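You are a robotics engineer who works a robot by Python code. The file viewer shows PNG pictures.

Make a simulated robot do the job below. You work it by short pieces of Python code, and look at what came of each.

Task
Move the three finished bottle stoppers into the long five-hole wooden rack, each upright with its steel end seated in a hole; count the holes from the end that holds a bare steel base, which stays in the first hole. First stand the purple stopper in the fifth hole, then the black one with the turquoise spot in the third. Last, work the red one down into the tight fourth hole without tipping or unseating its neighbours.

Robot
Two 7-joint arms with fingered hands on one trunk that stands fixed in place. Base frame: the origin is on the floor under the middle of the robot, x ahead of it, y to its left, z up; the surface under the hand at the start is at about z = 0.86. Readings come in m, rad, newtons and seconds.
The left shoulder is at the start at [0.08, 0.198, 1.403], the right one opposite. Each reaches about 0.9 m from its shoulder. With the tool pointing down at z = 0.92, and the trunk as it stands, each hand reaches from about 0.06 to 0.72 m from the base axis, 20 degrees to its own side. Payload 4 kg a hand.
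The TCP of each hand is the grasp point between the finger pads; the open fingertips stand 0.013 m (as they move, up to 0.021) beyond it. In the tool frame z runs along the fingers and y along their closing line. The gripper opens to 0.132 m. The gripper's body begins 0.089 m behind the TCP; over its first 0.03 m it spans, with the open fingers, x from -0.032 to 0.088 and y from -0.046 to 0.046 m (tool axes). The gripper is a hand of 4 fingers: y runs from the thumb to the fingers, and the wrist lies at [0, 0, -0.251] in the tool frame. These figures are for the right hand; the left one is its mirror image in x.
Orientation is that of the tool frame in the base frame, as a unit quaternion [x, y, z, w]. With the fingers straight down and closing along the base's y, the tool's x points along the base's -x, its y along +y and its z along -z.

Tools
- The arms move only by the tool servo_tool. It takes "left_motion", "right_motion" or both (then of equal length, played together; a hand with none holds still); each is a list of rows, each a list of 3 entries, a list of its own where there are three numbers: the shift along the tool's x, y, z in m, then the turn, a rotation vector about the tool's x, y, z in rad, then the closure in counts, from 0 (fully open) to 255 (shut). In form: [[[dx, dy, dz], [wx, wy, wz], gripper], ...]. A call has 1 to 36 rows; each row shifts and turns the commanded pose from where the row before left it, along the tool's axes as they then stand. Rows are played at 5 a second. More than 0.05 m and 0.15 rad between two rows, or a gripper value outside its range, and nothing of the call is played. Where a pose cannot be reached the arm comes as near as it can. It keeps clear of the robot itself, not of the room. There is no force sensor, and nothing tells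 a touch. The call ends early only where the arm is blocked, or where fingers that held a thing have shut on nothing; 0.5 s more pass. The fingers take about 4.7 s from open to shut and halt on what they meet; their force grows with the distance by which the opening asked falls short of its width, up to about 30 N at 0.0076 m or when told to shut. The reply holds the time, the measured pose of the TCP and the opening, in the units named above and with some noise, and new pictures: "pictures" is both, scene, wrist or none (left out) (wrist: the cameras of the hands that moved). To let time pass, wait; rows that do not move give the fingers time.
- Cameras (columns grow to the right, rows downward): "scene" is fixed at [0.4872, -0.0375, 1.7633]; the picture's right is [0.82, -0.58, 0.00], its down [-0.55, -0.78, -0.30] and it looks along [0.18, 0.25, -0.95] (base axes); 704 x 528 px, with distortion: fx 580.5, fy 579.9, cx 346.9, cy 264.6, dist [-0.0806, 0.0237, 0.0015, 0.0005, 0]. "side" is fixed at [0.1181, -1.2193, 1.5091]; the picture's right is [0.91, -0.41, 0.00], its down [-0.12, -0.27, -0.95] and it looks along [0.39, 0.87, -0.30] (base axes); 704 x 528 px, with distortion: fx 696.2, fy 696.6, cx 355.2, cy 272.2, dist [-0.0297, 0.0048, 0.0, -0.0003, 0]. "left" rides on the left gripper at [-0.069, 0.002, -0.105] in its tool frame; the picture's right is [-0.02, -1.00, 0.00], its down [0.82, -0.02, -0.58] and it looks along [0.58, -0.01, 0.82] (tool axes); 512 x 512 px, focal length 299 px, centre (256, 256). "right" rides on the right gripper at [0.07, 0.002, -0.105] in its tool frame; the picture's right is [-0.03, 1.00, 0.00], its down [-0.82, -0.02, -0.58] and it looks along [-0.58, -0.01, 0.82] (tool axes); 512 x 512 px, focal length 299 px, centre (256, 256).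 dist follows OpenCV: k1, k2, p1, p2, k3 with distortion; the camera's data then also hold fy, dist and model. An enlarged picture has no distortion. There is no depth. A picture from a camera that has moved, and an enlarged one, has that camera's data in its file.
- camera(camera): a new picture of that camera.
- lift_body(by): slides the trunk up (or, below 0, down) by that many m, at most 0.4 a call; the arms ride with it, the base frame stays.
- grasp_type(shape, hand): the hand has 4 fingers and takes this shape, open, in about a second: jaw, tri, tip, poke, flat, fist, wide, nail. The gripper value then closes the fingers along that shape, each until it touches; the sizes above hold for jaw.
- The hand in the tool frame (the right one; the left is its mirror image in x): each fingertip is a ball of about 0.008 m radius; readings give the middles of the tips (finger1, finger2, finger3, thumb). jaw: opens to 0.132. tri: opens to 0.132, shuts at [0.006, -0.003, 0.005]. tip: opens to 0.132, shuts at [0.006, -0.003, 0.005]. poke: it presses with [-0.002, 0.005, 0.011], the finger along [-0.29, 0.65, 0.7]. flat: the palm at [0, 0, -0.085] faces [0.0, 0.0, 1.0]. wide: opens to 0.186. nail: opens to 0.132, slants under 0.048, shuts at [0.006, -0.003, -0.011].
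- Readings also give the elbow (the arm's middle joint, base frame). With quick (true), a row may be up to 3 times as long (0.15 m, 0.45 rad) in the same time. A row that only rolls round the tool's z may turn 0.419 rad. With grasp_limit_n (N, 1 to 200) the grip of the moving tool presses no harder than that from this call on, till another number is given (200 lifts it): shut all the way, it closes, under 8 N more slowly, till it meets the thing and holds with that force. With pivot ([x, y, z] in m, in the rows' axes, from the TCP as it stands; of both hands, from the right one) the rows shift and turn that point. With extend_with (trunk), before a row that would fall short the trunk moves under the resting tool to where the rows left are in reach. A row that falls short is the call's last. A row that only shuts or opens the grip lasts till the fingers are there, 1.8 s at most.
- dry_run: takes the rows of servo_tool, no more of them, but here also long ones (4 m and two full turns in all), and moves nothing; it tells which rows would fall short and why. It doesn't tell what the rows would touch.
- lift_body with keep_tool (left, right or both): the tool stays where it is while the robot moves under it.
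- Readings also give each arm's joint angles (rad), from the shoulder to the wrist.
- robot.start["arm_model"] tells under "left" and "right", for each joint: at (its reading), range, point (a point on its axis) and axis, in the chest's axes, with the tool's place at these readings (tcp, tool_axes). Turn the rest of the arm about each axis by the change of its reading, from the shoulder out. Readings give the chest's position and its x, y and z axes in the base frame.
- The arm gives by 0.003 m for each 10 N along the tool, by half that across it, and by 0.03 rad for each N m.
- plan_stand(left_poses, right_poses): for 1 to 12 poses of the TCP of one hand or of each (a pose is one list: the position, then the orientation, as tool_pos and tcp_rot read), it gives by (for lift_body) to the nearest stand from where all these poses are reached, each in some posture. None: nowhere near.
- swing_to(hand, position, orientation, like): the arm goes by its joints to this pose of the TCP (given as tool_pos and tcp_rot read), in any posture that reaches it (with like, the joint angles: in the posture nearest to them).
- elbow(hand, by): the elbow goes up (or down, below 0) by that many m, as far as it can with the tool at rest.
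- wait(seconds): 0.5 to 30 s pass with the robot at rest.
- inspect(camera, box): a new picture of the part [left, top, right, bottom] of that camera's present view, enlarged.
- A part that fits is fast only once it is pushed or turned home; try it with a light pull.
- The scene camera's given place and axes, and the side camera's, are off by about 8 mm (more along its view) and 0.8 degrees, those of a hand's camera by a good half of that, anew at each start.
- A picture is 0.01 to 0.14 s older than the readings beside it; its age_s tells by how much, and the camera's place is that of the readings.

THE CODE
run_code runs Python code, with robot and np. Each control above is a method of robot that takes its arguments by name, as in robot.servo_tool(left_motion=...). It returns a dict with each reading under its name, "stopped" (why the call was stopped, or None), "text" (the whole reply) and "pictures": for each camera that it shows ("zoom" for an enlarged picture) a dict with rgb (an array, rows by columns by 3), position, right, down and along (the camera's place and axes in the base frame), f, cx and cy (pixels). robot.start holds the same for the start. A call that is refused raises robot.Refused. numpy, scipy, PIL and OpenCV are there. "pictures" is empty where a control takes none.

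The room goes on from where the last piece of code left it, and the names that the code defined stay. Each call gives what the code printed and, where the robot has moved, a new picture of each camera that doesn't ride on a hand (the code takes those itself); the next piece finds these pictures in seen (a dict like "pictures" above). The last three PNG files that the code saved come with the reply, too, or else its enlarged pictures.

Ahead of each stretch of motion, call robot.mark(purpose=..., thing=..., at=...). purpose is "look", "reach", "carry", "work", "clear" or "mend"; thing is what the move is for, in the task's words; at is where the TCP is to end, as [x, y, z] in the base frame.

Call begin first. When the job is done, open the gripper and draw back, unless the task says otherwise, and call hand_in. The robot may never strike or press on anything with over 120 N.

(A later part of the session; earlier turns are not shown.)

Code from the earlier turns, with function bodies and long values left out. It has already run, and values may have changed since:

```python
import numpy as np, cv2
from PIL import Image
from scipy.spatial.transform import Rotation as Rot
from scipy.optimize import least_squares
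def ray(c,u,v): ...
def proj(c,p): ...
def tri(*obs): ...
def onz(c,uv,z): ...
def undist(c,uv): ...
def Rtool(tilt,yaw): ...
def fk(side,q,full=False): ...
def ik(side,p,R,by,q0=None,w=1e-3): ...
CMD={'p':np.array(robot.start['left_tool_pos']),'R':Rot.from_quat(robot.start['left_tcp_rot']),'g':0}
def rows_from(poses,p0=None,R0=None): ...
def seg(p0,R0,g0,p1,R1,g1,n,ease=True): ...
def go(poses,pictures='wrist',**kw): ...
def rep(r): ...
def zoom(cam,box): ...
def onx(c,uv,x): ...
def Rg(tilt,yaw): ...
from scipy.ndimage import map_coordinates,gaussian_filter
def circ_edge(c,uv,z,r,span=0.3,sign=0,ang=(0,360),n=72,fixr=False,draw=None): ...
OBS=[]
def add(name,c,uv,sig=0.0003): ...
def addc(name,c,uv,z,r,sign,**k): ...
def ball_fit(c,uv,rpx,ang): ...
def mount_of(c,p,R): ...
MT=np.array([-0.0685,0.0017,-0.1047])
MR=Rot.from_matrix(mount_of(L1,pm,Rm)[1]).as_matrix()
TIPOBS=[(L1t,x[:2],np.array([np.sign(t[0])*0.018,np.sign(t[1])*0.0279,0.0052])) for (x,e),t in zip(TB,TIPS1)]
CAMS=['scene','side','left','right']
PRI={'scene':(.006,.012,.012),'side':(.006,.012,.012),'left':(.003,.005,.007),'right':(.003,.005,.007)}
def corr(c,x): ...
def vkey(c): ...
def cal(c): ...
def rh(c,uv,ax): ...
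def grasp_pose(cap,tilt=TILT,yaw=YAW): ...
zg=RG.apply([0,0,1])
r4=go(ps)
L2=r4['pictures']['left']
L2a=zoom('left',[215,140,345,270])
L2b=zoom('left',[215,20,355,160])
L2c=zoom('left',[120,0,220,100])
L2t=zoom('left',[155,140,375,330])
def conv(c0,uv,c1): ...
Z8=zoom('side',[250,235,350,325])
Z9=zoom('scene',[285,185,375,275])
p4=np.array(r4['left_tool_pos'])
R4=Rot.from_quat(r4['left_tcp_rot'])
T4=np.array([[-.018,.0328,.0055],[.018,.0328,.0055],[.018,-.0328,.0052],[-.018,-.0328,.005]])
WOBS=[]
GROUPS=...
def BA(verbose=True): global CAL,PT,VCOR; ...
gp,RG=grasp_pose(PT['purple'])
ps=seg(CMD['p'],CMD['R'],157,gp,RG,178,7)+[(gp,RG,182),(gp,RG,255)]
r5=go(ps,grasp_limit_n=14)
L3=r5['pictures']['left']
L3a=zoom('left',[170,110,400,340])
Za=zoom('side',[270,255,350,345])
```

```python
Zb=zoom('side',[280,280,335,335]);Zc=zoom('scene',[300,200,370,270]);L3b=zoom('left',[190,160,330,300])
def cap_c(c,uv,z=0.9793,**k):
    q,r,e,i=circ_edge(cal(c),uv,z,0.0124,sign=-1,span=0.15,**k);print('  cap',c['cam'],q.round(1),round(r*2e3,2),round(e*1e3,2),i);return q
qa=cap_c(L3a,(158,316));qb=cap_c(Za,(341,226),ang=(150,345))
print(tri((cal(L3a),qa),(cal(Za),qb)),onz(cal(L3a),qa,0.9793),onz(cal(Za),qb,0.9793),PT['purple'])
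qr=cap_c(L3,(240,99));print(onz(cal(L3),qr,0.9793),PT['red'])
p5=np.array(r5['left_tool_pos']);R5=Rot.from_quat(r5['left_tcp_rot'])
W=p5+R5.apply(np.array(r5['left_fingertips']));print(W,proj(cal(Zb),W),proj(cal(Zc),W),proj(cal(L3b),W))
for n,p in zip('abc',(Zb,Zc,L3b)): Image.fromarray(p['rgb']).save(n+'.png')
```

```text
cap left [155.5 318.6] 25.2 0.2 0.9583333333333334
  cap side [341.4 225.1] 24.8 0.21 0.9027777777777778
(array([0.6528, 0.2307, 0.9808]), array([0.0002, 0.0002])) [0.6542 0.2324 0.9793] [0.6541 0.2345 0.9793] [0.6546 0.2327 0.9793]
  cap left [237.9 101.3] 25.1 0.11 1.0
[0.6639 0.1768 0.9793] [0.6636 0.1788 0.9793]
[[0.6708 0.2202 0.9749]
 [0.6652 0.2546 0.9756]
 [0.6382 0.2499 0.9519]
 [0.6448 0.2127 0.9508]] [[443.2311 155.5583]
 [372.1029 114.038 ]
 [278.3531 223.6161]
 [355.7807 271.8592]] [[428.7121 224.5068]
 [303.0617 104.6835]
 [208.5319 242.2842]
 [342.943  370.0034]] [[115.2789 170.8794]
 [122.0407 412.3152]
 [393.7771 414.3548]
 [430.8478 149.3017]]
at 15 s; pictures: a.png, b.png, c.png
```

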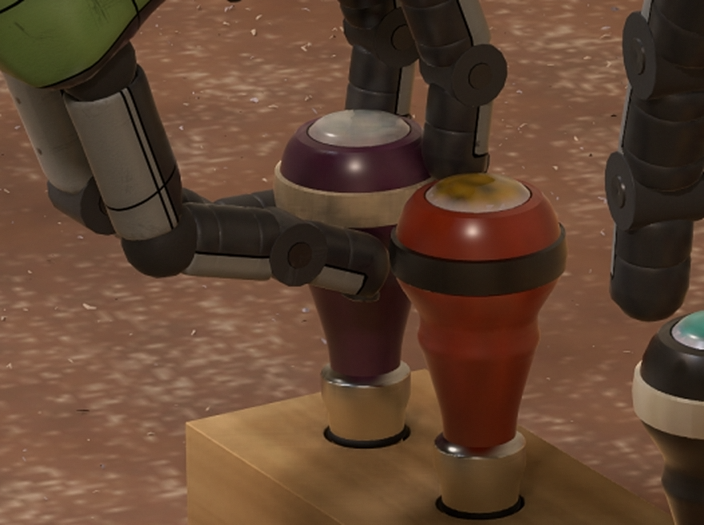

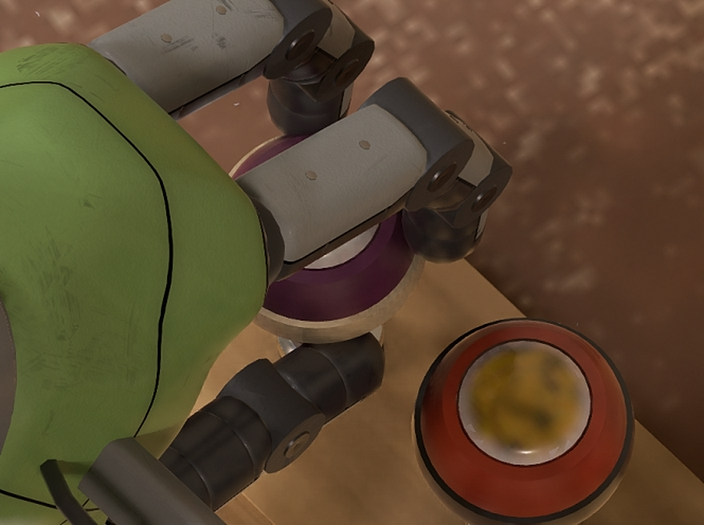

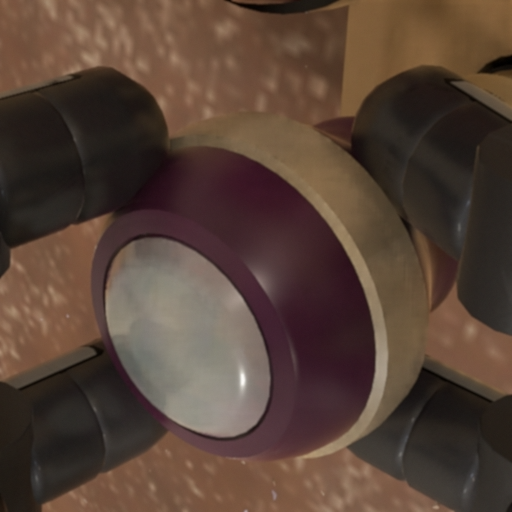

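```python
tgt5=grasp_pose(np.r_[PT['h5'][:2],0.9793])[0]
robot.mark(purpose='carry',thing='purple stopper',at=[float(x) for x in tgt5])
ps=[(gp+[0,0,h],RG,255) for h in (0.002,0.006,0.012,0.02,0.029,0.039,0.05,0.059,0.064)]
r6=go(ps)
L4=r6['pictures']['left'];L4['cam']='left'
Zd=zoom('side',[268,252,350,338]);L4a=zoom('left',[170,110,400,340]);Ze=zoom('scene',[295,190,375,270])
Image.fromarray(np.hstack([L4['rgb'],L4a['rgb']])).save('a.png');Image.fromarray(Zd['rgb']).save('b.png');Image.fromarray(Ze['rgb']).save('c.png')
```

```text
t 17.1 stopped None pos [0.6505 0.2335 1.0304] err mm [-2.5  1.  -1.4] rot err deg [ 0.19 -0.07 -0.18] w 0.0232
  tips [[-0.018, 0.0175, 0.0039], [0.0172, 0.016, 0.004], [0.0175, -0.0179, 0.0046], [-0.0198, -0.0167, 0.004]] q [0.024, 0.024, 0.878, 1.407, 0.557, -1.972, 0.749] chest [0.0048, 0.0012, 1.2892]
at 17 s; pictures: scene, side, a.png, b.png, c.png
```

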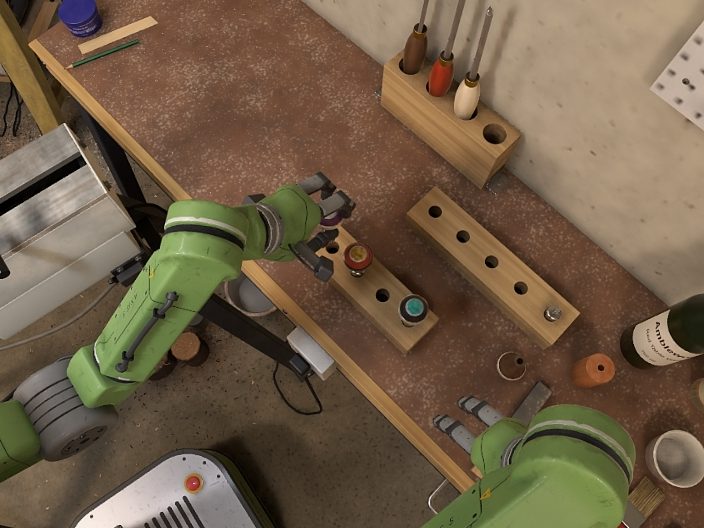

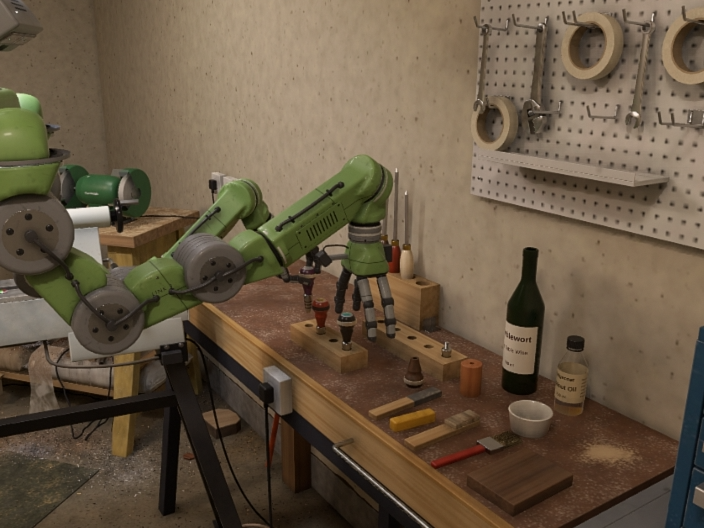

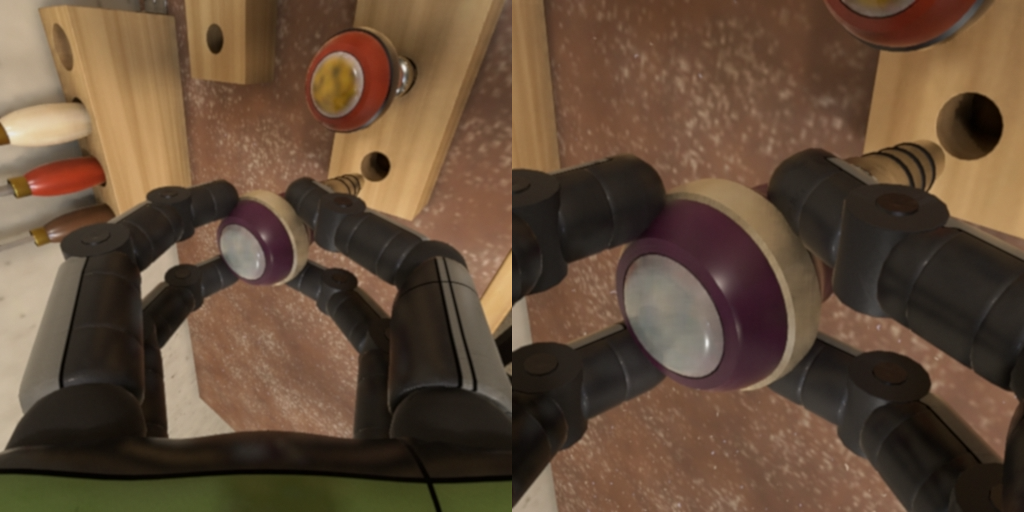

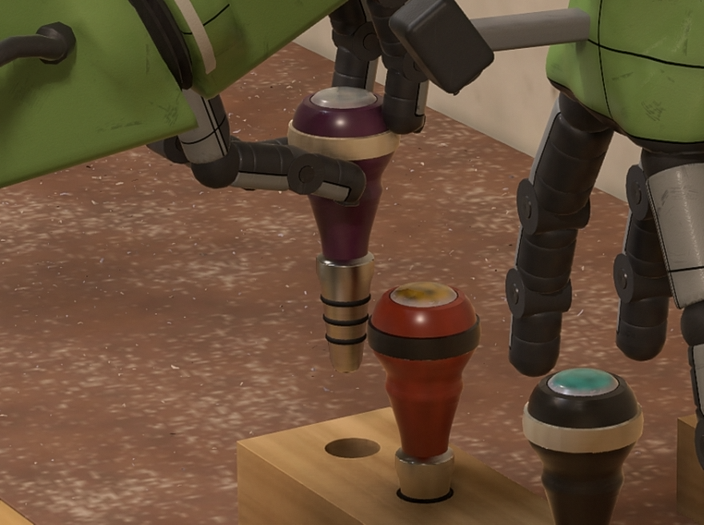

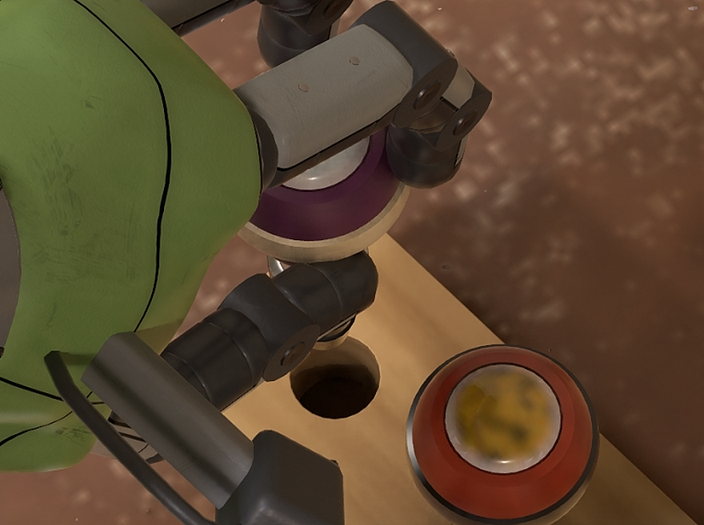

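```python
L4b=zoom('left',[315,135,400,220]);L4c=zoom('left',[175,0,275,100]);L4d=zoom('left',[295,20,425,150]);Zf=zoom('side',[282,262,342,332])
Image.fromarray(np.hstack([L4c['rgb'],L4d['rgb']])).save('a.png');Image.fromarray(L4b['rgb']).resize((1024,1024),Image.LANCZOS).save('b.png');Image.fromarray(Zf['rgb']).resize((1408,1050),Image.LANCZOS).save('c.png')
addc('h5',L4c,conv(L4,(215,39),L4c),0.898,0.0105,1)
addc('red',L4d,conv(L4,(337,85),L4d),0.977,0.012,-1,span=0.15)
addc('sp',L4b,conv(L4,(375,166),L4b),0.898,0.0105,1)
addc('sp',Zd,(352,448),0.898,0.0105,1)
addc('sp',Ze,(335,376),0.898,0.0105,1,ang=(140,350))
GROUPS[1][0].append('sp')
BA()
print(L4['position'],L4b['position'],np.array(r6['left_tool_pos'])+Rot.from_quat(r6['left_tcp_rot']).apply(MT))
```

```text
h5 left (np.float64(204.9), np.float64(199.8)) [203.1 200.7] d mm 20.77 rms 0.07 inl 1.0
red left (np.float64(165.4), np.float64(256.1)) [159.  261.2] d mm 24.27 rms 0.02 inl 1.0
sp left (np.float64(361.3), np.float64(186.7)) [361.5 192.7] d mm 21.1 rms 0.04 inl 1.0
sp side (352, 448) [352.  447.5] d mm 21.19 rms 0.2 inl 0.99
sp scene (335, 376) [334.5 375.8] d mm 21.72 rms 0.04 inl 1.0
cost 22.872377874669183 106 tipoff [0.0003 0.0008]
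scene [ 0.0047  0.0001  0.0104  0.014  -0.0019 -0.0019] [0.0021 0.0021 0.0034 0.0026 0.0026 0.0025]
side [-0.0005 -0.0051 -0.0033  0.0012  0.0047 -0.0057] [0.0041 0.003  0.0072 0.0019 0.0026 0.002 ]
left [-0.0022  0.0014 -0.0048  0.0028 -0.0019 -0.0046] [0.0003 0.0006 0.0011 0.0021 0.0021 0.0026]
right [ 0.0015 -0.0017  0.0065  0.0047  0.0034  0.0006] [0.0023 0.0023 0.0021 0.0047 0.0051 0.0041]
black [0.6816 0.0705 0.9791] [0.8 0.7 1. ]
h2 [0.8535 0.0109 0.8995] [1.4 1.1 1.2]
h3 [0.8437 0.0699 0.8995] [1.3 0.9 1.2]
h4 [0.8338 0.1289 0.8995] [1.2 0.8 1.2]
h5 [0.824  0.188  0.8995] [1.2 0.6 1.2]
lc1 [0.8535 0.2237 0.8995] [1.3 0.7 1.2]
lc2 [0.7847 0.2125 0.8995] [1.1 0.7 1.2]
lc3 [ 0.9024 -0.0728  0.8995] [1.8 1.6 1.2]
lc4 [ 0.8343 -0.084   0.8995] [1.6 1.6 1.2]
purple [0.6546 0.2328 0.9791] [0.7 0.4 0.9]
red [0.6636 0.1787 0.9791] [0.7 0.5 0.9]
sc1 [0.6154 0.2571 0.8997] [0.8 0.7 1.1]
sc2 [0.6516 0.035  0.8996] [1.  1.1 1.1]
sc3 [0.7207 0.0462 0.8997] [1.1 1.2 1.1]
sh [0.6725 0.1247 0.8997] [0.8 0.7 1.1]
sp [0.6545 0.2328 0.8997] [0.8 0.5 1.1]
[0.5977 0.1548 1.1109] [0.5977 0.1548 1.1109] [0.5962 0.155  1.1114]
at 17 s; pictures: a.png, b.png, c.png
```

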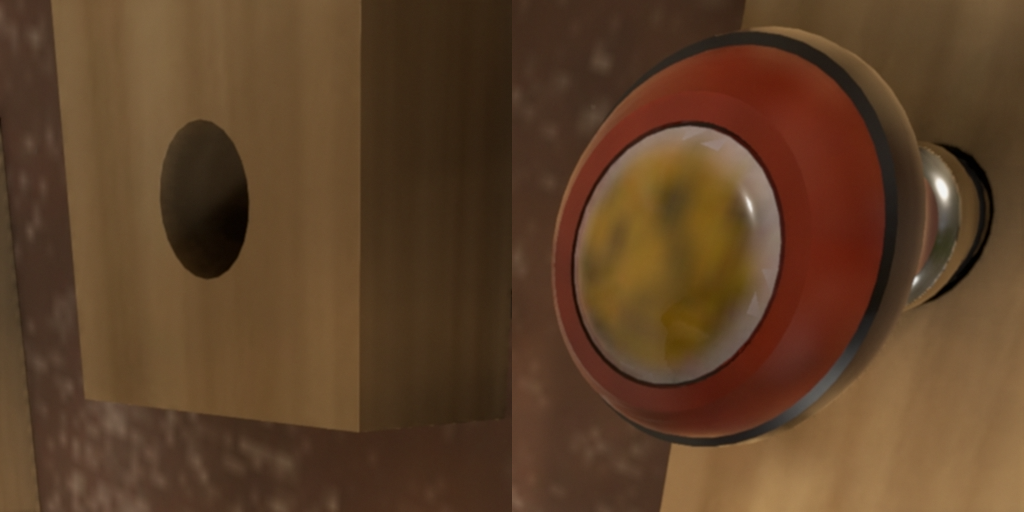

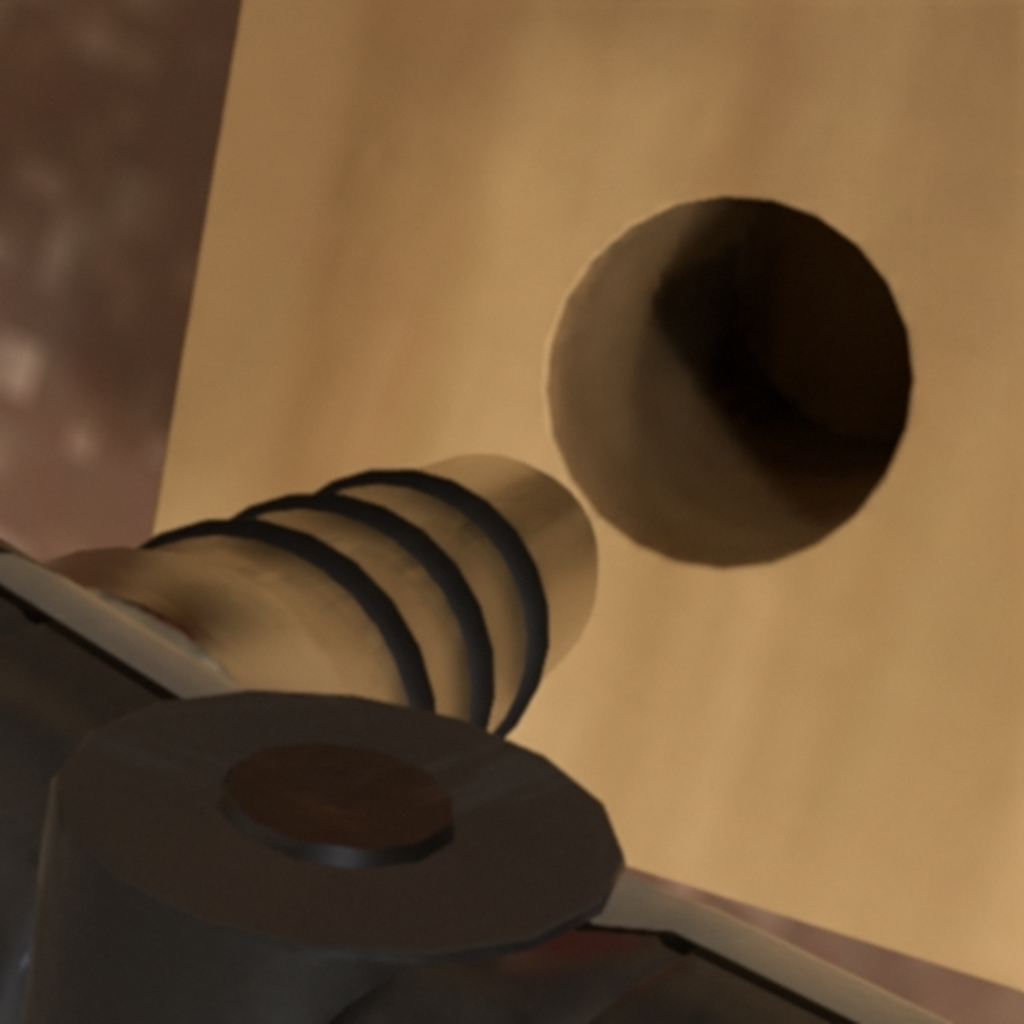

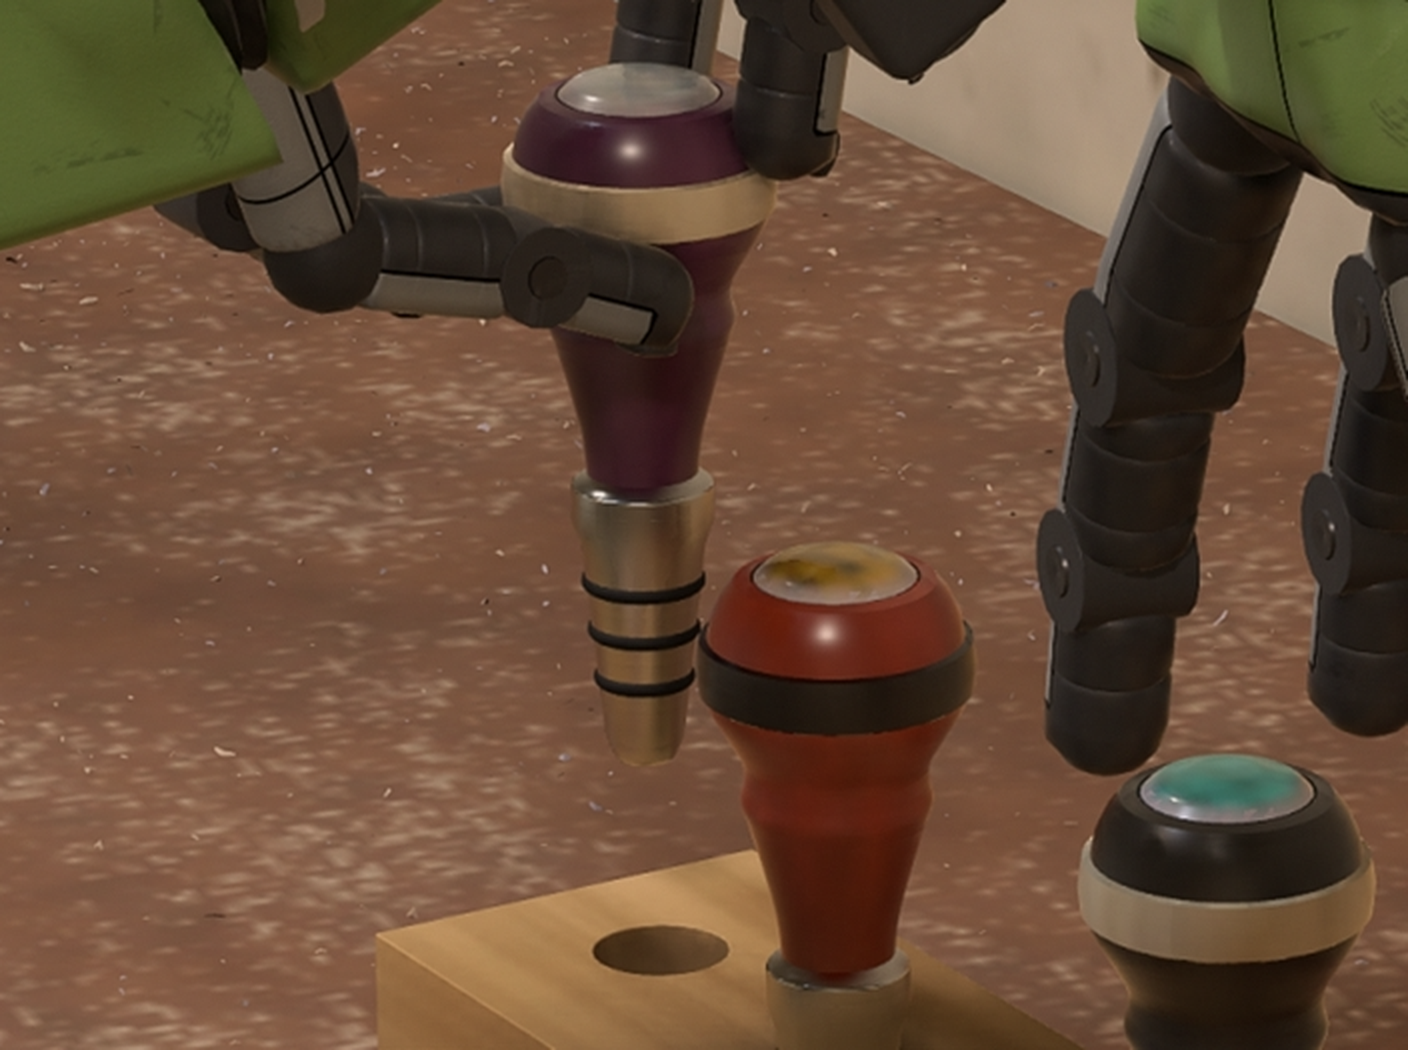

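```python
def ring_fit(c,pix,z,r=None):
    P=np.array([onz(c,p,z) for p in pix]);m=P.mean(0)
    o=c['position'];u=(m-o)[:2];u/=np.linalg.norm(u)
    s=least_squares(lambda x:np.hypot(P[:,0]-x[0],P[:,1]-x[1])-(r or x[2]),[m[0]+.005*u[0],m[1]+.005*u[1],.009])
    C=np.array([s.x[0],s.x[1],z]);return C,s.x[2],np.std(s.fun)
def snap_dark(c,pix,w=7):
    """move hand-picked points along the arc's normal onto the middle of the dark line"""
    g=gaussian_filter(c['rgb'][...,0].astype(float),1.0);pix=np.array(pix,float);T=np.gradient(pix,axis=0);out=[]
    for p,t in zip(pix,T):
        n=np.array([-t[1],t[0]])/np.linalg.norm(t);s=np.linspace(-w,w,57);q=p+np.outer(s,n);v=map_coordinates(g,[q[:,1],q[:,0]],order=1)
        wt=np.clip((v.min()+min(v[0],v[-1]))/2+1-v,0,None);out.append(p+n*(s@wt)/wt.sum())
    return np.array(out)
cH=cal(L4b);cS=cal(Zf)
rings={'r3':([(340,487),(400,478),(450,493),(495,527),(527,575),(539,625),(532,680),(510,720)],(644.5,676)),
       'r2':([(255,512),(310,502),(360,512),(410,542),(452,585),(477,635),(484,680),(480,712)],(645,629)),
       'r1':([(170,538),(230,528),(280,538),(330,564),(375,605),(405,650),(420,698)],(643.5,580))}
capq=cap_c(L4a,(160,316),z=1.043);caps=cap_c(Zf,(319,46),z=1.043,ang=(150,345))
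CAP=tri((cal(L4a),capq),(cS,caps));print('cap',CAP);CAP=CAP[0]
RP={}
for k,(pix,s) in rings.items():
    pix=snap_dark(cH,np.array(pix)/2-.25,w=10);s=np.array(s)/2-.25;z=0.955
    for it in range(3):
        C,r,e=ring_fit(cH,pix,z);P,res=tri((cH,proj(cH,C)),(cS,s));z=P[2]
    RP[k]=P;print(k,P,res,'r',r,e,'rel cap',P-CAP)
print('tip',rh(cS,(322,376),RP['r3']))
print('cap rel cmd',CAP-CMD['p'],'r3 rel cmd',RP['r3']-CMD['p'],VCOR[vkey(L4)])
```

```text
cap left [158.4 317.7] 24.44 0.15 1.0
  cap side [319.  46.] 24.75 0.18 0.9861111111111112
cap (array([0.6529, 0.2331, 1.0422]), array([0.0001, 0.0001]))
r3 [0.6523 0.2328 0.9464] [0.0002 0.0002] r 0.007079192408579041 0.00015692009707730025 rel cap [-0.0005 -0.0003 -0.0958]
r2 [0.6525 0.2326 0.9542] [0.0002 0.0002] r 0.00780563492146719 0.0001246364536929733 rel cap [-0.0004 -0.0005 -0.088 ]
r1 [0.6529 0.2337 0.9621] [0. 0.] r 0.009555766022854031 1.1154147987626719e-05 rel cap [ 0.      0.0005 -0.0801]
tip (np.float64(0.0), np.float64(-12.8))
cap rel cmd [-0.0001  0.0006  0.0104] r3 rel cmd [-0.0006  0.0003 -0.0854] [-0.0001  0.0004 -0.     -0.0005 -0.0006 -0.0004]
at 17 s; pictures: none, as the robot has not moved
```

```python
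def arc(p0,p1,R0,R1,n,g,zpow=3):
    out=[];rv=(R0.inv()*R1).as_rotvec()
    for i in range(1,n+1):
        s=i/n;s=0.25*s+0.75*(3*s*s-2*s**3);p=p0+(p1-p0)*s;p[2]=p0[2]+(p1[2]-p0[2])*s**zpow
        out.append((p,R0*Rot.from_rotvec(rv*s),g))
    return out
def to_cam(c,P): return np.array([(P-c['position'])@c[k] for k in('right','down','along')])
def from_cam(c,v): return c['position']+v[0]*c['right']+v[1]*c['down']+v[2]*c['along']
INH={'cap':to_cam(cH,CAP),'r3':to_cam(cH,RP['r3'])}
a5=np.r_[PT['h5'][:2]+[0.0005,-0.0003],1.006]
ps=arc(CMD['p'].copy(),a5,RG,RG,12,255)
print(robot.dry_run(left_motion=rows_from(ps+[(a5-[0,0,0.045],RG,255)]))['text'])
r7=go(ps)
L5=r7['pictures']['left'];L5['cam']='left'
L5b=zoom('left',[315,135,400,220]);L5c=zoom('left',[290,0,430,140]);Zg=zoom('side',[350,270,425,355]);Zh=zoom('scene',[400,165,480,245])
Image.fromarray(np.vstack([np.hstack([L5['rgb'],L5c['rgb']]),np.hstack([L4b['rgb'],L5b['rgb']])])).save('a.png');Image.fromarray(Zg['rgb']).save('b.png');Image.fromarray(Zh['rgb']).save('c.png')
print(proj(cal(L5b),PT['h5']),proj(cal(L5c),PT['h4']),{k:from_cam(cal(L5),v)-PT['h5'] for k,v in INH.items()})
```

```text
every row is in reach
left fingertips at the last pose, as now bent (base frame): [[0.842, 0.173, 0.968], [0.836, 0.209, 0.968], [0.81, 0.205, 0.946], [0.817, 0.167, 0.946]]
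t 20.0 stopped None pos [0.8238 0.1884 1.005 ] err mm [-0.7  0.7 -1. ] rot err deg [ 0.15  0.11 -0.11] w 0.0231
  tips [[-0.018, 0.0175, 0.0039], [0.0172, 0.016, 0.004], [0.0175, -0.0179, 0.0046], [-0.0198, -0.0167, 0.004]] q [-0.063, 0.737, 0.431, 0.747, 0.265, -1.459, 0.646] chest [0.0054, 0.0009, 1.2883]
[289.9044 267.9359] [360.5744 271.5615] {'cap': array([ 0.0005, -0.0015,  0.1193]), 'r3': array([-0.    , -0.002 ,  0.0234])}
at 20 s; pictures: scene, side, a.png, b.png, c.png
```

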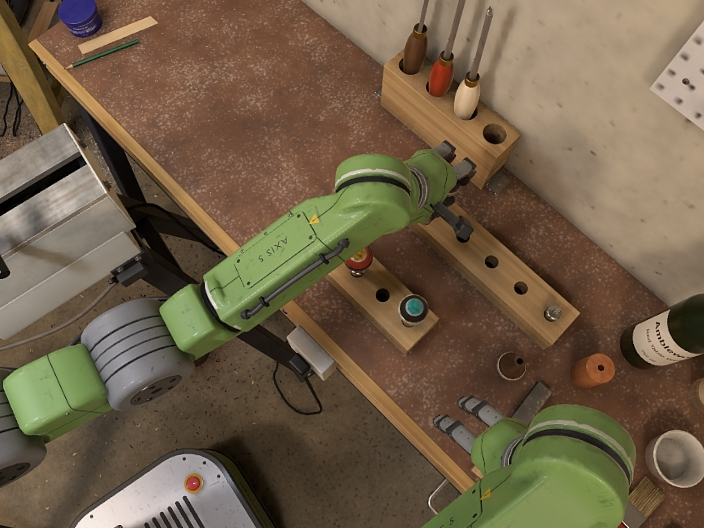

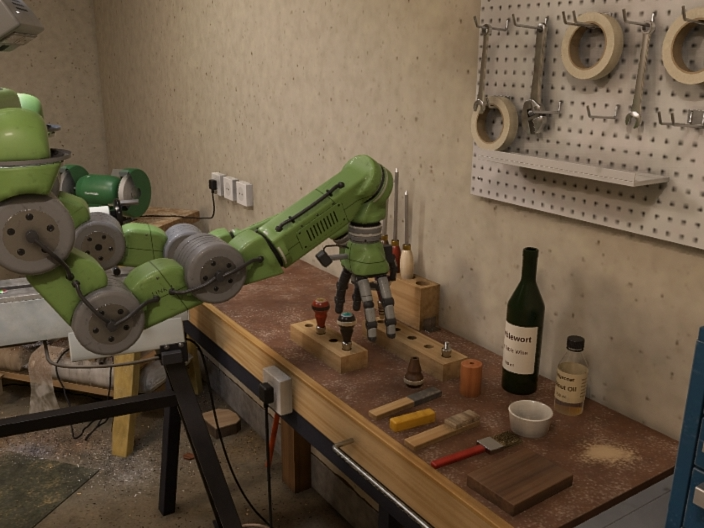

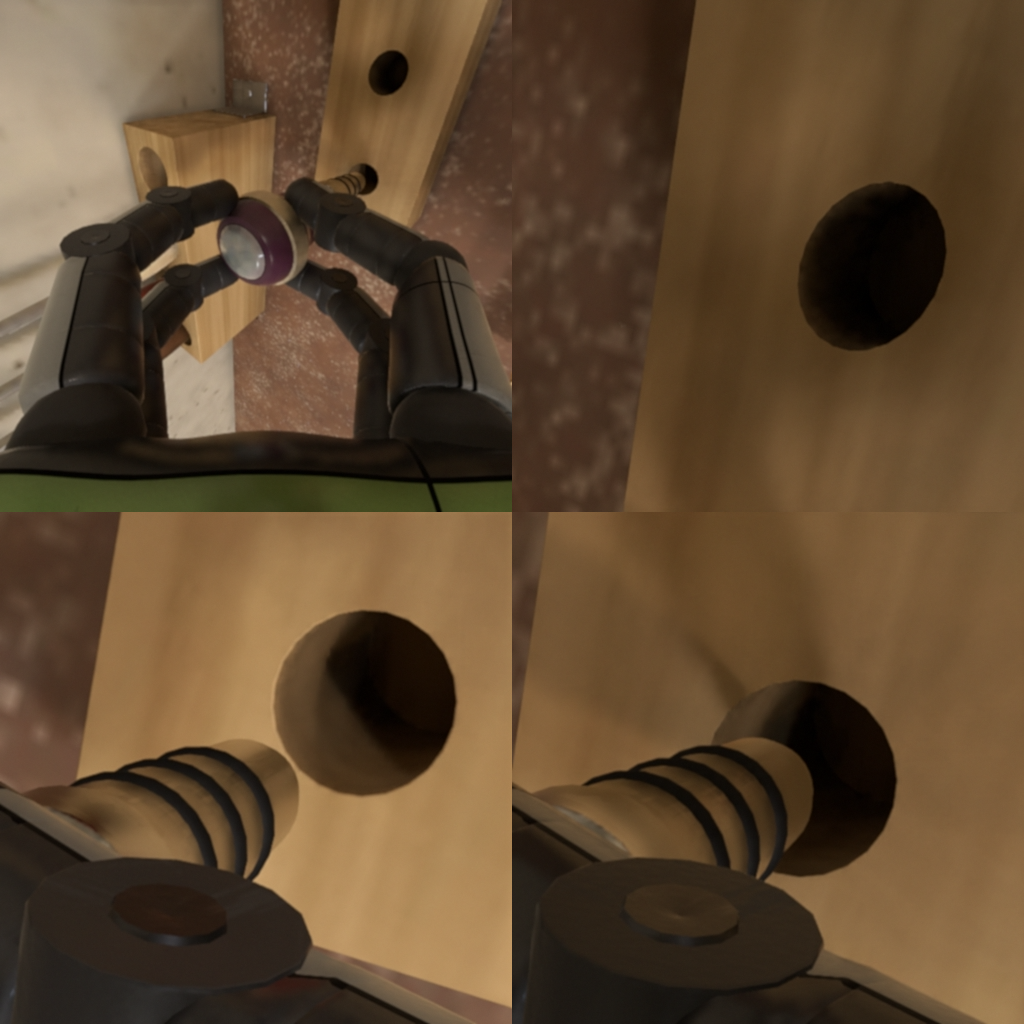

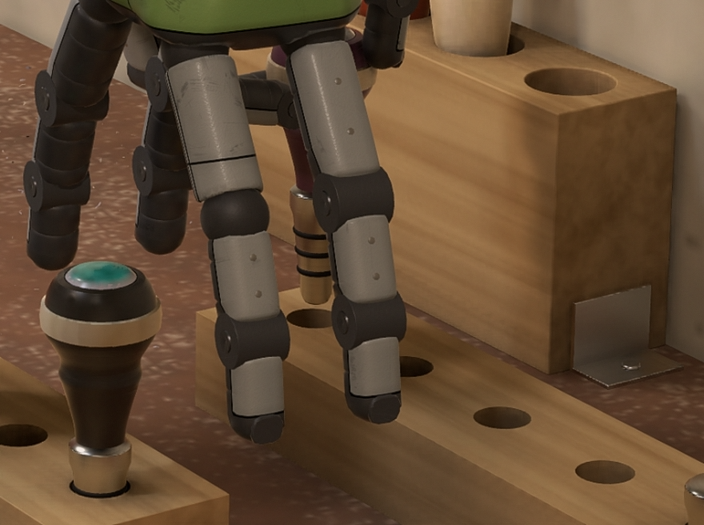

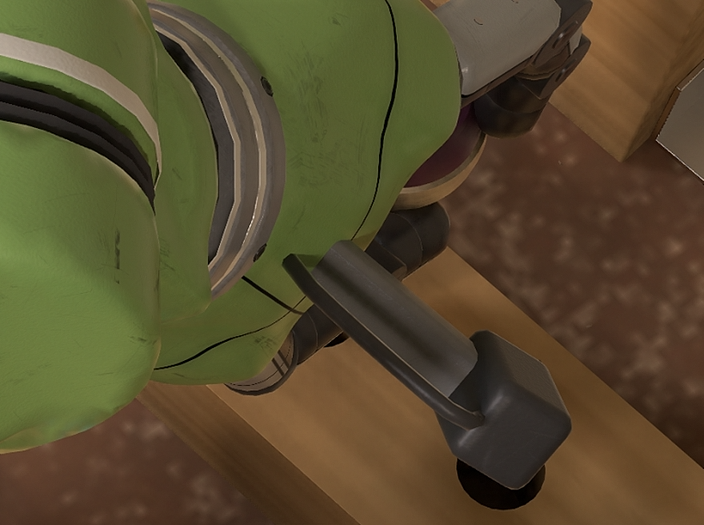

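```python
addc('h4',L5c,(360,268),0.898,0.0105,1)
addc('h5',L5b,(290,267),0.898,0.0105,1,ang=(150,370),span=0.15)
BA()
def ring_auto(c,C0,r,ang=(200,310),n=24,w=0.0016):
    """dark ring near predicted centre C0 (horizontal circle radius r): centre on the plane z=C0[2]"""
    g=gaussian_filter(c['rgb'][...,0].astype(float),1.0);C=np.array(C0,float)
    for it in range(3):
        P=[]
        for a in np.radians(np.linspace(*ang,n)):
            s=np.linspace(-w,w,61);d=np.array([np.cos(a),np.sin(a),0]);q=proj(c,C+np.outer(r+s,d));v=map_coordinates(g,[q[:,1],q[:,0]],order=1)
            wt=np.clip(v.min()+0.3*(v.max()-v.min())-v,0,None);P.append(C+d*(r+s@wt/wt.sum()))
        P=np.array(P);s=least_squares(lambda x:np.hypot(P[:,0]-x[0],P[:,1]-x[1])-r,C[:2],loss='cauchy',f_scale=0.0002);C[:2]=s.x
    return C,np.std(s.fun)
c4=cal(L4b);c5=cal(L5b)
for c,ref in ((c4,'sp'),(c5,'h5')):
    P3=from_cam(c,INH['r3'])
    for dz,r in ((0,0.0076),(0.0078,0.0086),(0.0157,0.0096)):
        C,e=ring_auto(c,P3+[0,0,dz],r);print(ref,((C-PT[ref])*1e3).round(1),round(e*1e3,2))
    print('cap',(from_cam(c,INH['cap'])-PT[ref])*1e3)
C,e=ring_auto(c5,from_cam(c5,INH['r3']),0.0076)
print(tri((c5,proj(c5,C)),(cal(Zg),(315,271)))[0]-PT['h5'],proj(cal(Zg),C),proj(cal(Zg),PT['h5']))
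Image.fromarray(Zg['rgb'][180:340,260:380]).resize((720,960),Image.BICUBIC).save('a.png')
```

```text
h4 left (360, 268) [356.3 269. ] d mm 21.08 rms 0.04 inl 1.0
h5 left (290, 267) [284.7 268.4] d mm 21.24 rms 0.04 inl 0.97
cost 23.929318046920365 110 tipoff [0.0002 0.0008]
scene [ 0.0044 -0.0001  0.0094  0.0138 -0.0014 -0.0022] [0.0021 0.0021 0.0025 0.0026 0.0025 0.0022]
side [-0.0001 -0.0047 -0.0051  0.0015  0.0045 -0.0063] [0.0039 0.003  0.0047 0.0018 0.0024 0.0018]
left [-0.0022  0.0014 -0.0049  0.0034 -0.0017 -0.0049] [0.0003 0.0006 0.0011 0.002  0.002  0.0023]
right [ 0.0012 -0.0016  0.0061  0.0042  0.003   0.0004] [0.0022 0.0022 0.002  0.0046 0.0049 0.004 ]
black [0.6818 0.0703 0.9792] [0.8 0.6 0.9]
h2 [0.8538 0.0105 0.8996] [1.1 0.8 1.1]
h3 [0.844  0.0697 0.8996] [1.  0.7 1.1]
h4 [0.8341 0.1287 0.8997] [0.9 0.6 1.1]
h5 [0.8243 0.1878 0.8997] [0.9 0.5 1.1]
lc1 [0.8537 0.2236 0.8996] [1.  0.7 1.1]
lc2 [0.7849 0.2124 0.8996] [0.9 0.6 1.1]
lc3 [ 0.9029 -0.0732  0.8996] [1.4 1.2 1.1]
lc4 [ 0.8347 -0.0845  0.8997] [1.3 1.2 1.1]
purple [0.6547 0.2327 0.9792] [0.7 0.4 0.9]
red [0.6637 0.1786 0.9792] [0.7 0.4 0.9]
sc1 [0.6155 0.2569 0.8997] [0.8 0.7 1. ]
sc2 [0.6517 0.0347 0.8997] [1.  0.9 1. ]
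sc3 [0.7209 0.046  0.8997] [1. 1. 1.]
sh [0.6727 0.1245 0.8997] [0.7 0.6 1. ]
sp [0.6546 0.2327 0.8998] [0.7 0.5 1. ]
sp [-2.   0.4 46.7] 0.25
sp [-1.8  0.6 54.5] 0.27
sp [-1.7  0.9 62.4] 0.36
cap [ -1.7701   0.351  142.5823]
h5 [-0.3 -1.6 23.1] 0.26
h5 [-0.1 -1.4 30.9] 0.27
h5 [ 0.1 -1.1 38.8] 0.29
cap [  0.1294  -1.3905 118.9639]
[0.0008 0.0002 0.0194] [314.9043 263.8511] [312.7355 317.5851]
at 20 s; pictures: a.png
```

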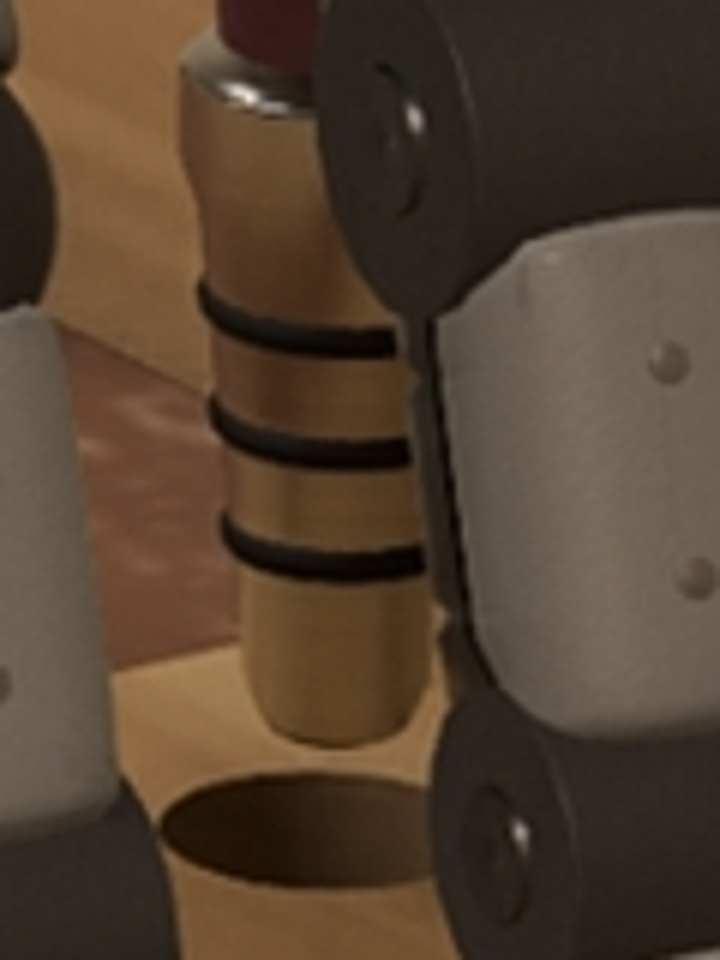

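```python
b5=np.r_[a5[:2]+[-0.0002,0.0007],0.9678]
ps=[(np.r_[b5[:2],z],RG,255) for z in (1.003,0.997,0.990,0.984,0.979,0.975,0.972,0.9695,0.9678)]
r8=go(ps)
L6=r8['pictures']['left'];L6['cam']='left'
L6b=zoom('left',[300,140,385,225]);L6a=zoom('left',[170,110,400,340]);Zi=zoom('side',[355,285,415,345])
Image.fromarray(np.vstack([np.hstack([L6['rgb'],L6b['rgb']]),np.hstack([L4a['rgb'],L6a['rgb']])])).save('a.png');Image.fromarray(Zi['rgb']).save('b.png')
cap_c(L6a,(158,317))
```

```text
t 22.3 stopped None pos [0.8239 0.1892 0.9678] err mm [-0.4  0.8  0. ] rot err deg [ 0.12 -0.15 -0.21] w 0.0231
  tips [[-0.018, 0.0175, 0.0039], [0.0172, 0.016, 0.004], [0.0175, -0.0179, 0.0046], [-0.0198, -0.0167, 0.004]] q [-0.059, 0.719, 0.379, 0.733, 0.223, -1.353, 0.618] chest [0.0049, 0.0008, 1.2883]
  cap left [157.4 318. ] 25.22 0.16 1.0
at 22 s; pictures: scene, side, a.png, b.png
```

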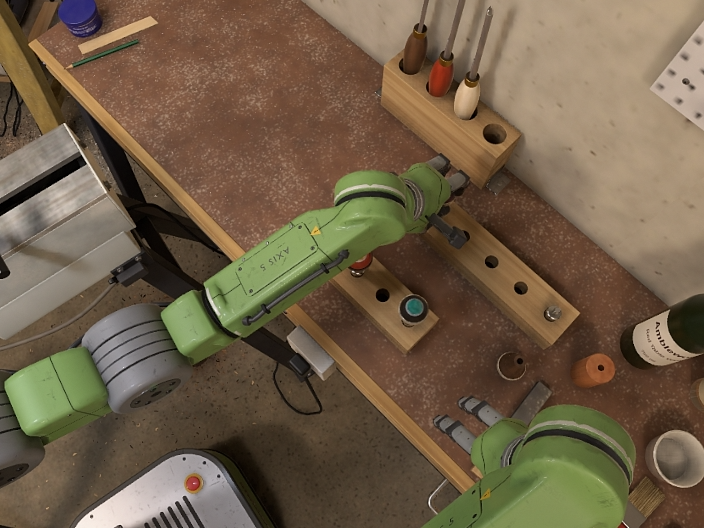

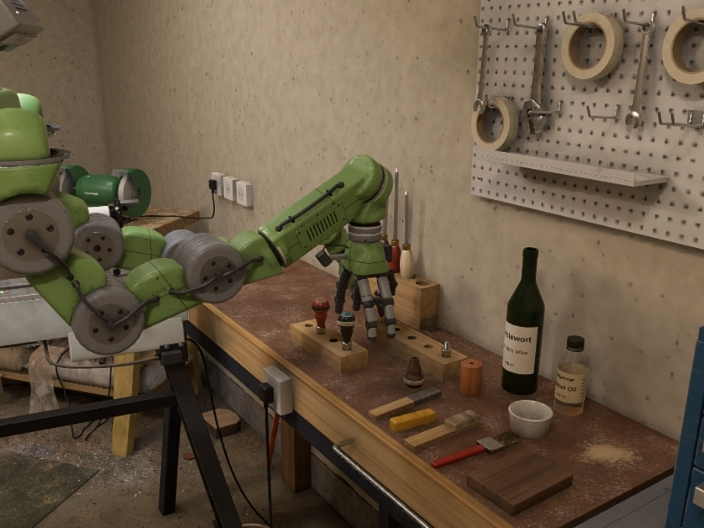

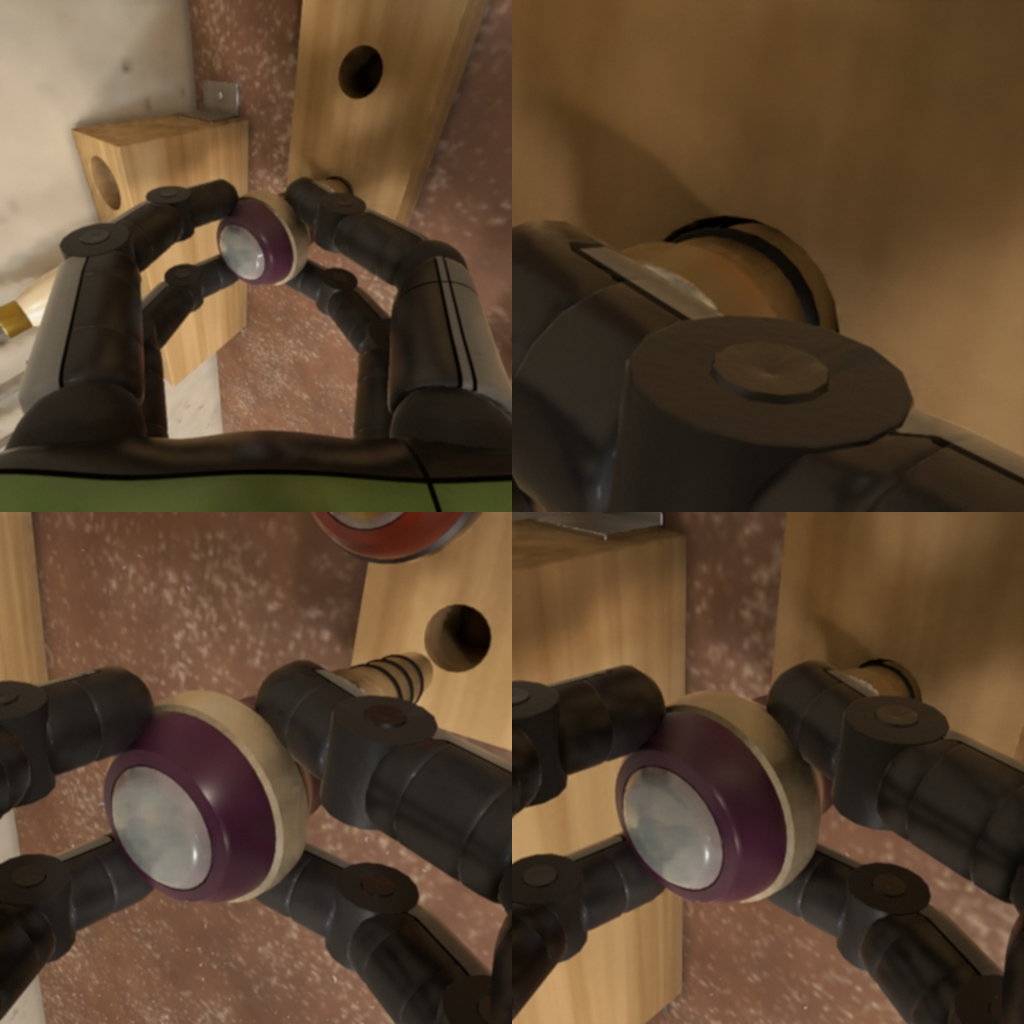

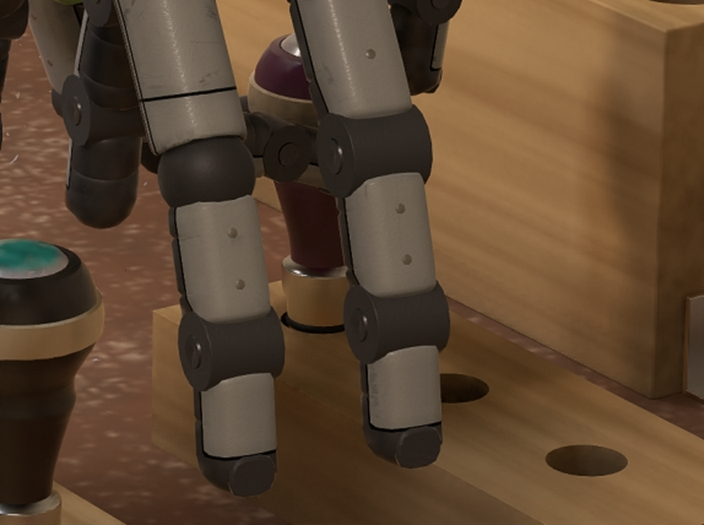

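```python
from scipy.interpolate import BSpline
def smooth(ctrl,n,R0,R1,g0,g1):
    ctrl=np.array(ctrl,float);k=min(2,len(ctrl)-1);m=len(ctrl)
    t=np.r_[[0]*k,np.linspace(0,1,m-k+1),[1]*k];P=BSpline(t,ctrl,k)(np.linspace(0,1,600))
    L=np.r_[0,np.cumsum(np.linalg.norm(np.diff(P,axis=0),axis=1))];rv=(R0.inv()*R1).as_rotvec();out=[]
    for i in range(1,n+1):
        s=i/n;s=0.25*s+0.75*(3*s*s-2*s**3)
        out.append((np.array([np.interp(s*L[-1],L,P[:,j]) for j in range(3)]),R0*Rot.from_rotvec(rv*s),g0+(g1-g0)*min(1,i/3)))
    return out
def hand_pts(g):
    y=(253-g)*0.000522/2+0.008;out=[]
    for sx in(-1,1):
        for sy in(-1,1):
            ch=np.array([[sx*.018,sy*y,.0055],[sx*.018,sy*(y+.012),-.012],[sx*.018,sy*(y+.022),-.043],[sx*.018,sy*.03,-.09]])
            for a,b,ra,rb in zip(ch[:-1],ch[1:],(.008,.0105,.012),(.0105,.012,.013)):
                for s in np.linspace(0,1,7): out.append(np.r_[a+(b-a)*s,ra+(rb-ra)*s])
    out.append([-.074,0,-.112,.024])
    return np.array(out)
def clearance(poses,caps):
    res={}
    for k,c in caps.items():
        S=np.array([np.r_[c+[0,0,h],r] for h,r in((-.014,.0215),(-.034,.015),(-.05,.012),(-.068,.011))]);m=9
        for (pa,Ra,ga),(pb,Rb,gb) in zip(poses[:-1],poses[1:]):
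            for s in(0,.33,.66,1):
                H=hand_pts(ga+(gb-ga)*s);W=pa+(pb-pa)*s+Rb.apply(H[:,:3])
                m=min(m,(np.linalg.norm(W[:,None]-S[None,:,:3],axis=2)-H[:,3:4]-S[None,:,3]).min())
        res[k]=round(m*1e3,1)
    return res
gb,RB=grasp_pose(PT['black'],tilt=41,yaw=5);zb=RB.apply([0,0,1])
tb=grasp_pose(np.r_[PT['h3'][:2],0.9792],tilt=41,yaw=5)[0]
preb=gb-0.045*zb
ps=[(b5,RG,168)]+smooth([b5,b5-0.105*zg,preb+[0.0,0.005,0.052],preb],18,RG,RB,168,160)
caps={'purple':np.r_[PT['h5'][:2],0.9792],'red':PT['red'],'black':PT['black']}
print(clearance(ps,caps))
print(robot.dry_run(left_motion=rows_from(ps+[(gb,RB,200),(gb+[0,0,.06],RB,200),(tb+[0,0,.04],RB,200),(tb-[0,0,.003],RB,200),(tb+[0.01,0,-.003],RB,200)]))['text'])
q,e=ik('left',tb,RB,-0.113,q0=np.array(r8['left_joint angles']));P=fk('left',q,True)[2];print(q,e,np.linalg.norm(P[5]-P[1]))
```

```text
{'purple': np.float64(3.2), 'red': np.float64(31.2), 'black': np.float64(26.6)}
every row is in reach
left fingertips at the last pose, as now bent (base frame): [[0.869, 0.054, 0.972], [0.865, 0.089, 0.972], [0.839, 0.087, 0.949], [0.843, 0.049, 0.95]]
[-0.2336  0.9782  0.1706  0.5319  0.0756 -1.1795  0.7032] 9.393708337492974e-06 0.6286538630385604
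at 22 s; pictures: scene, side
```

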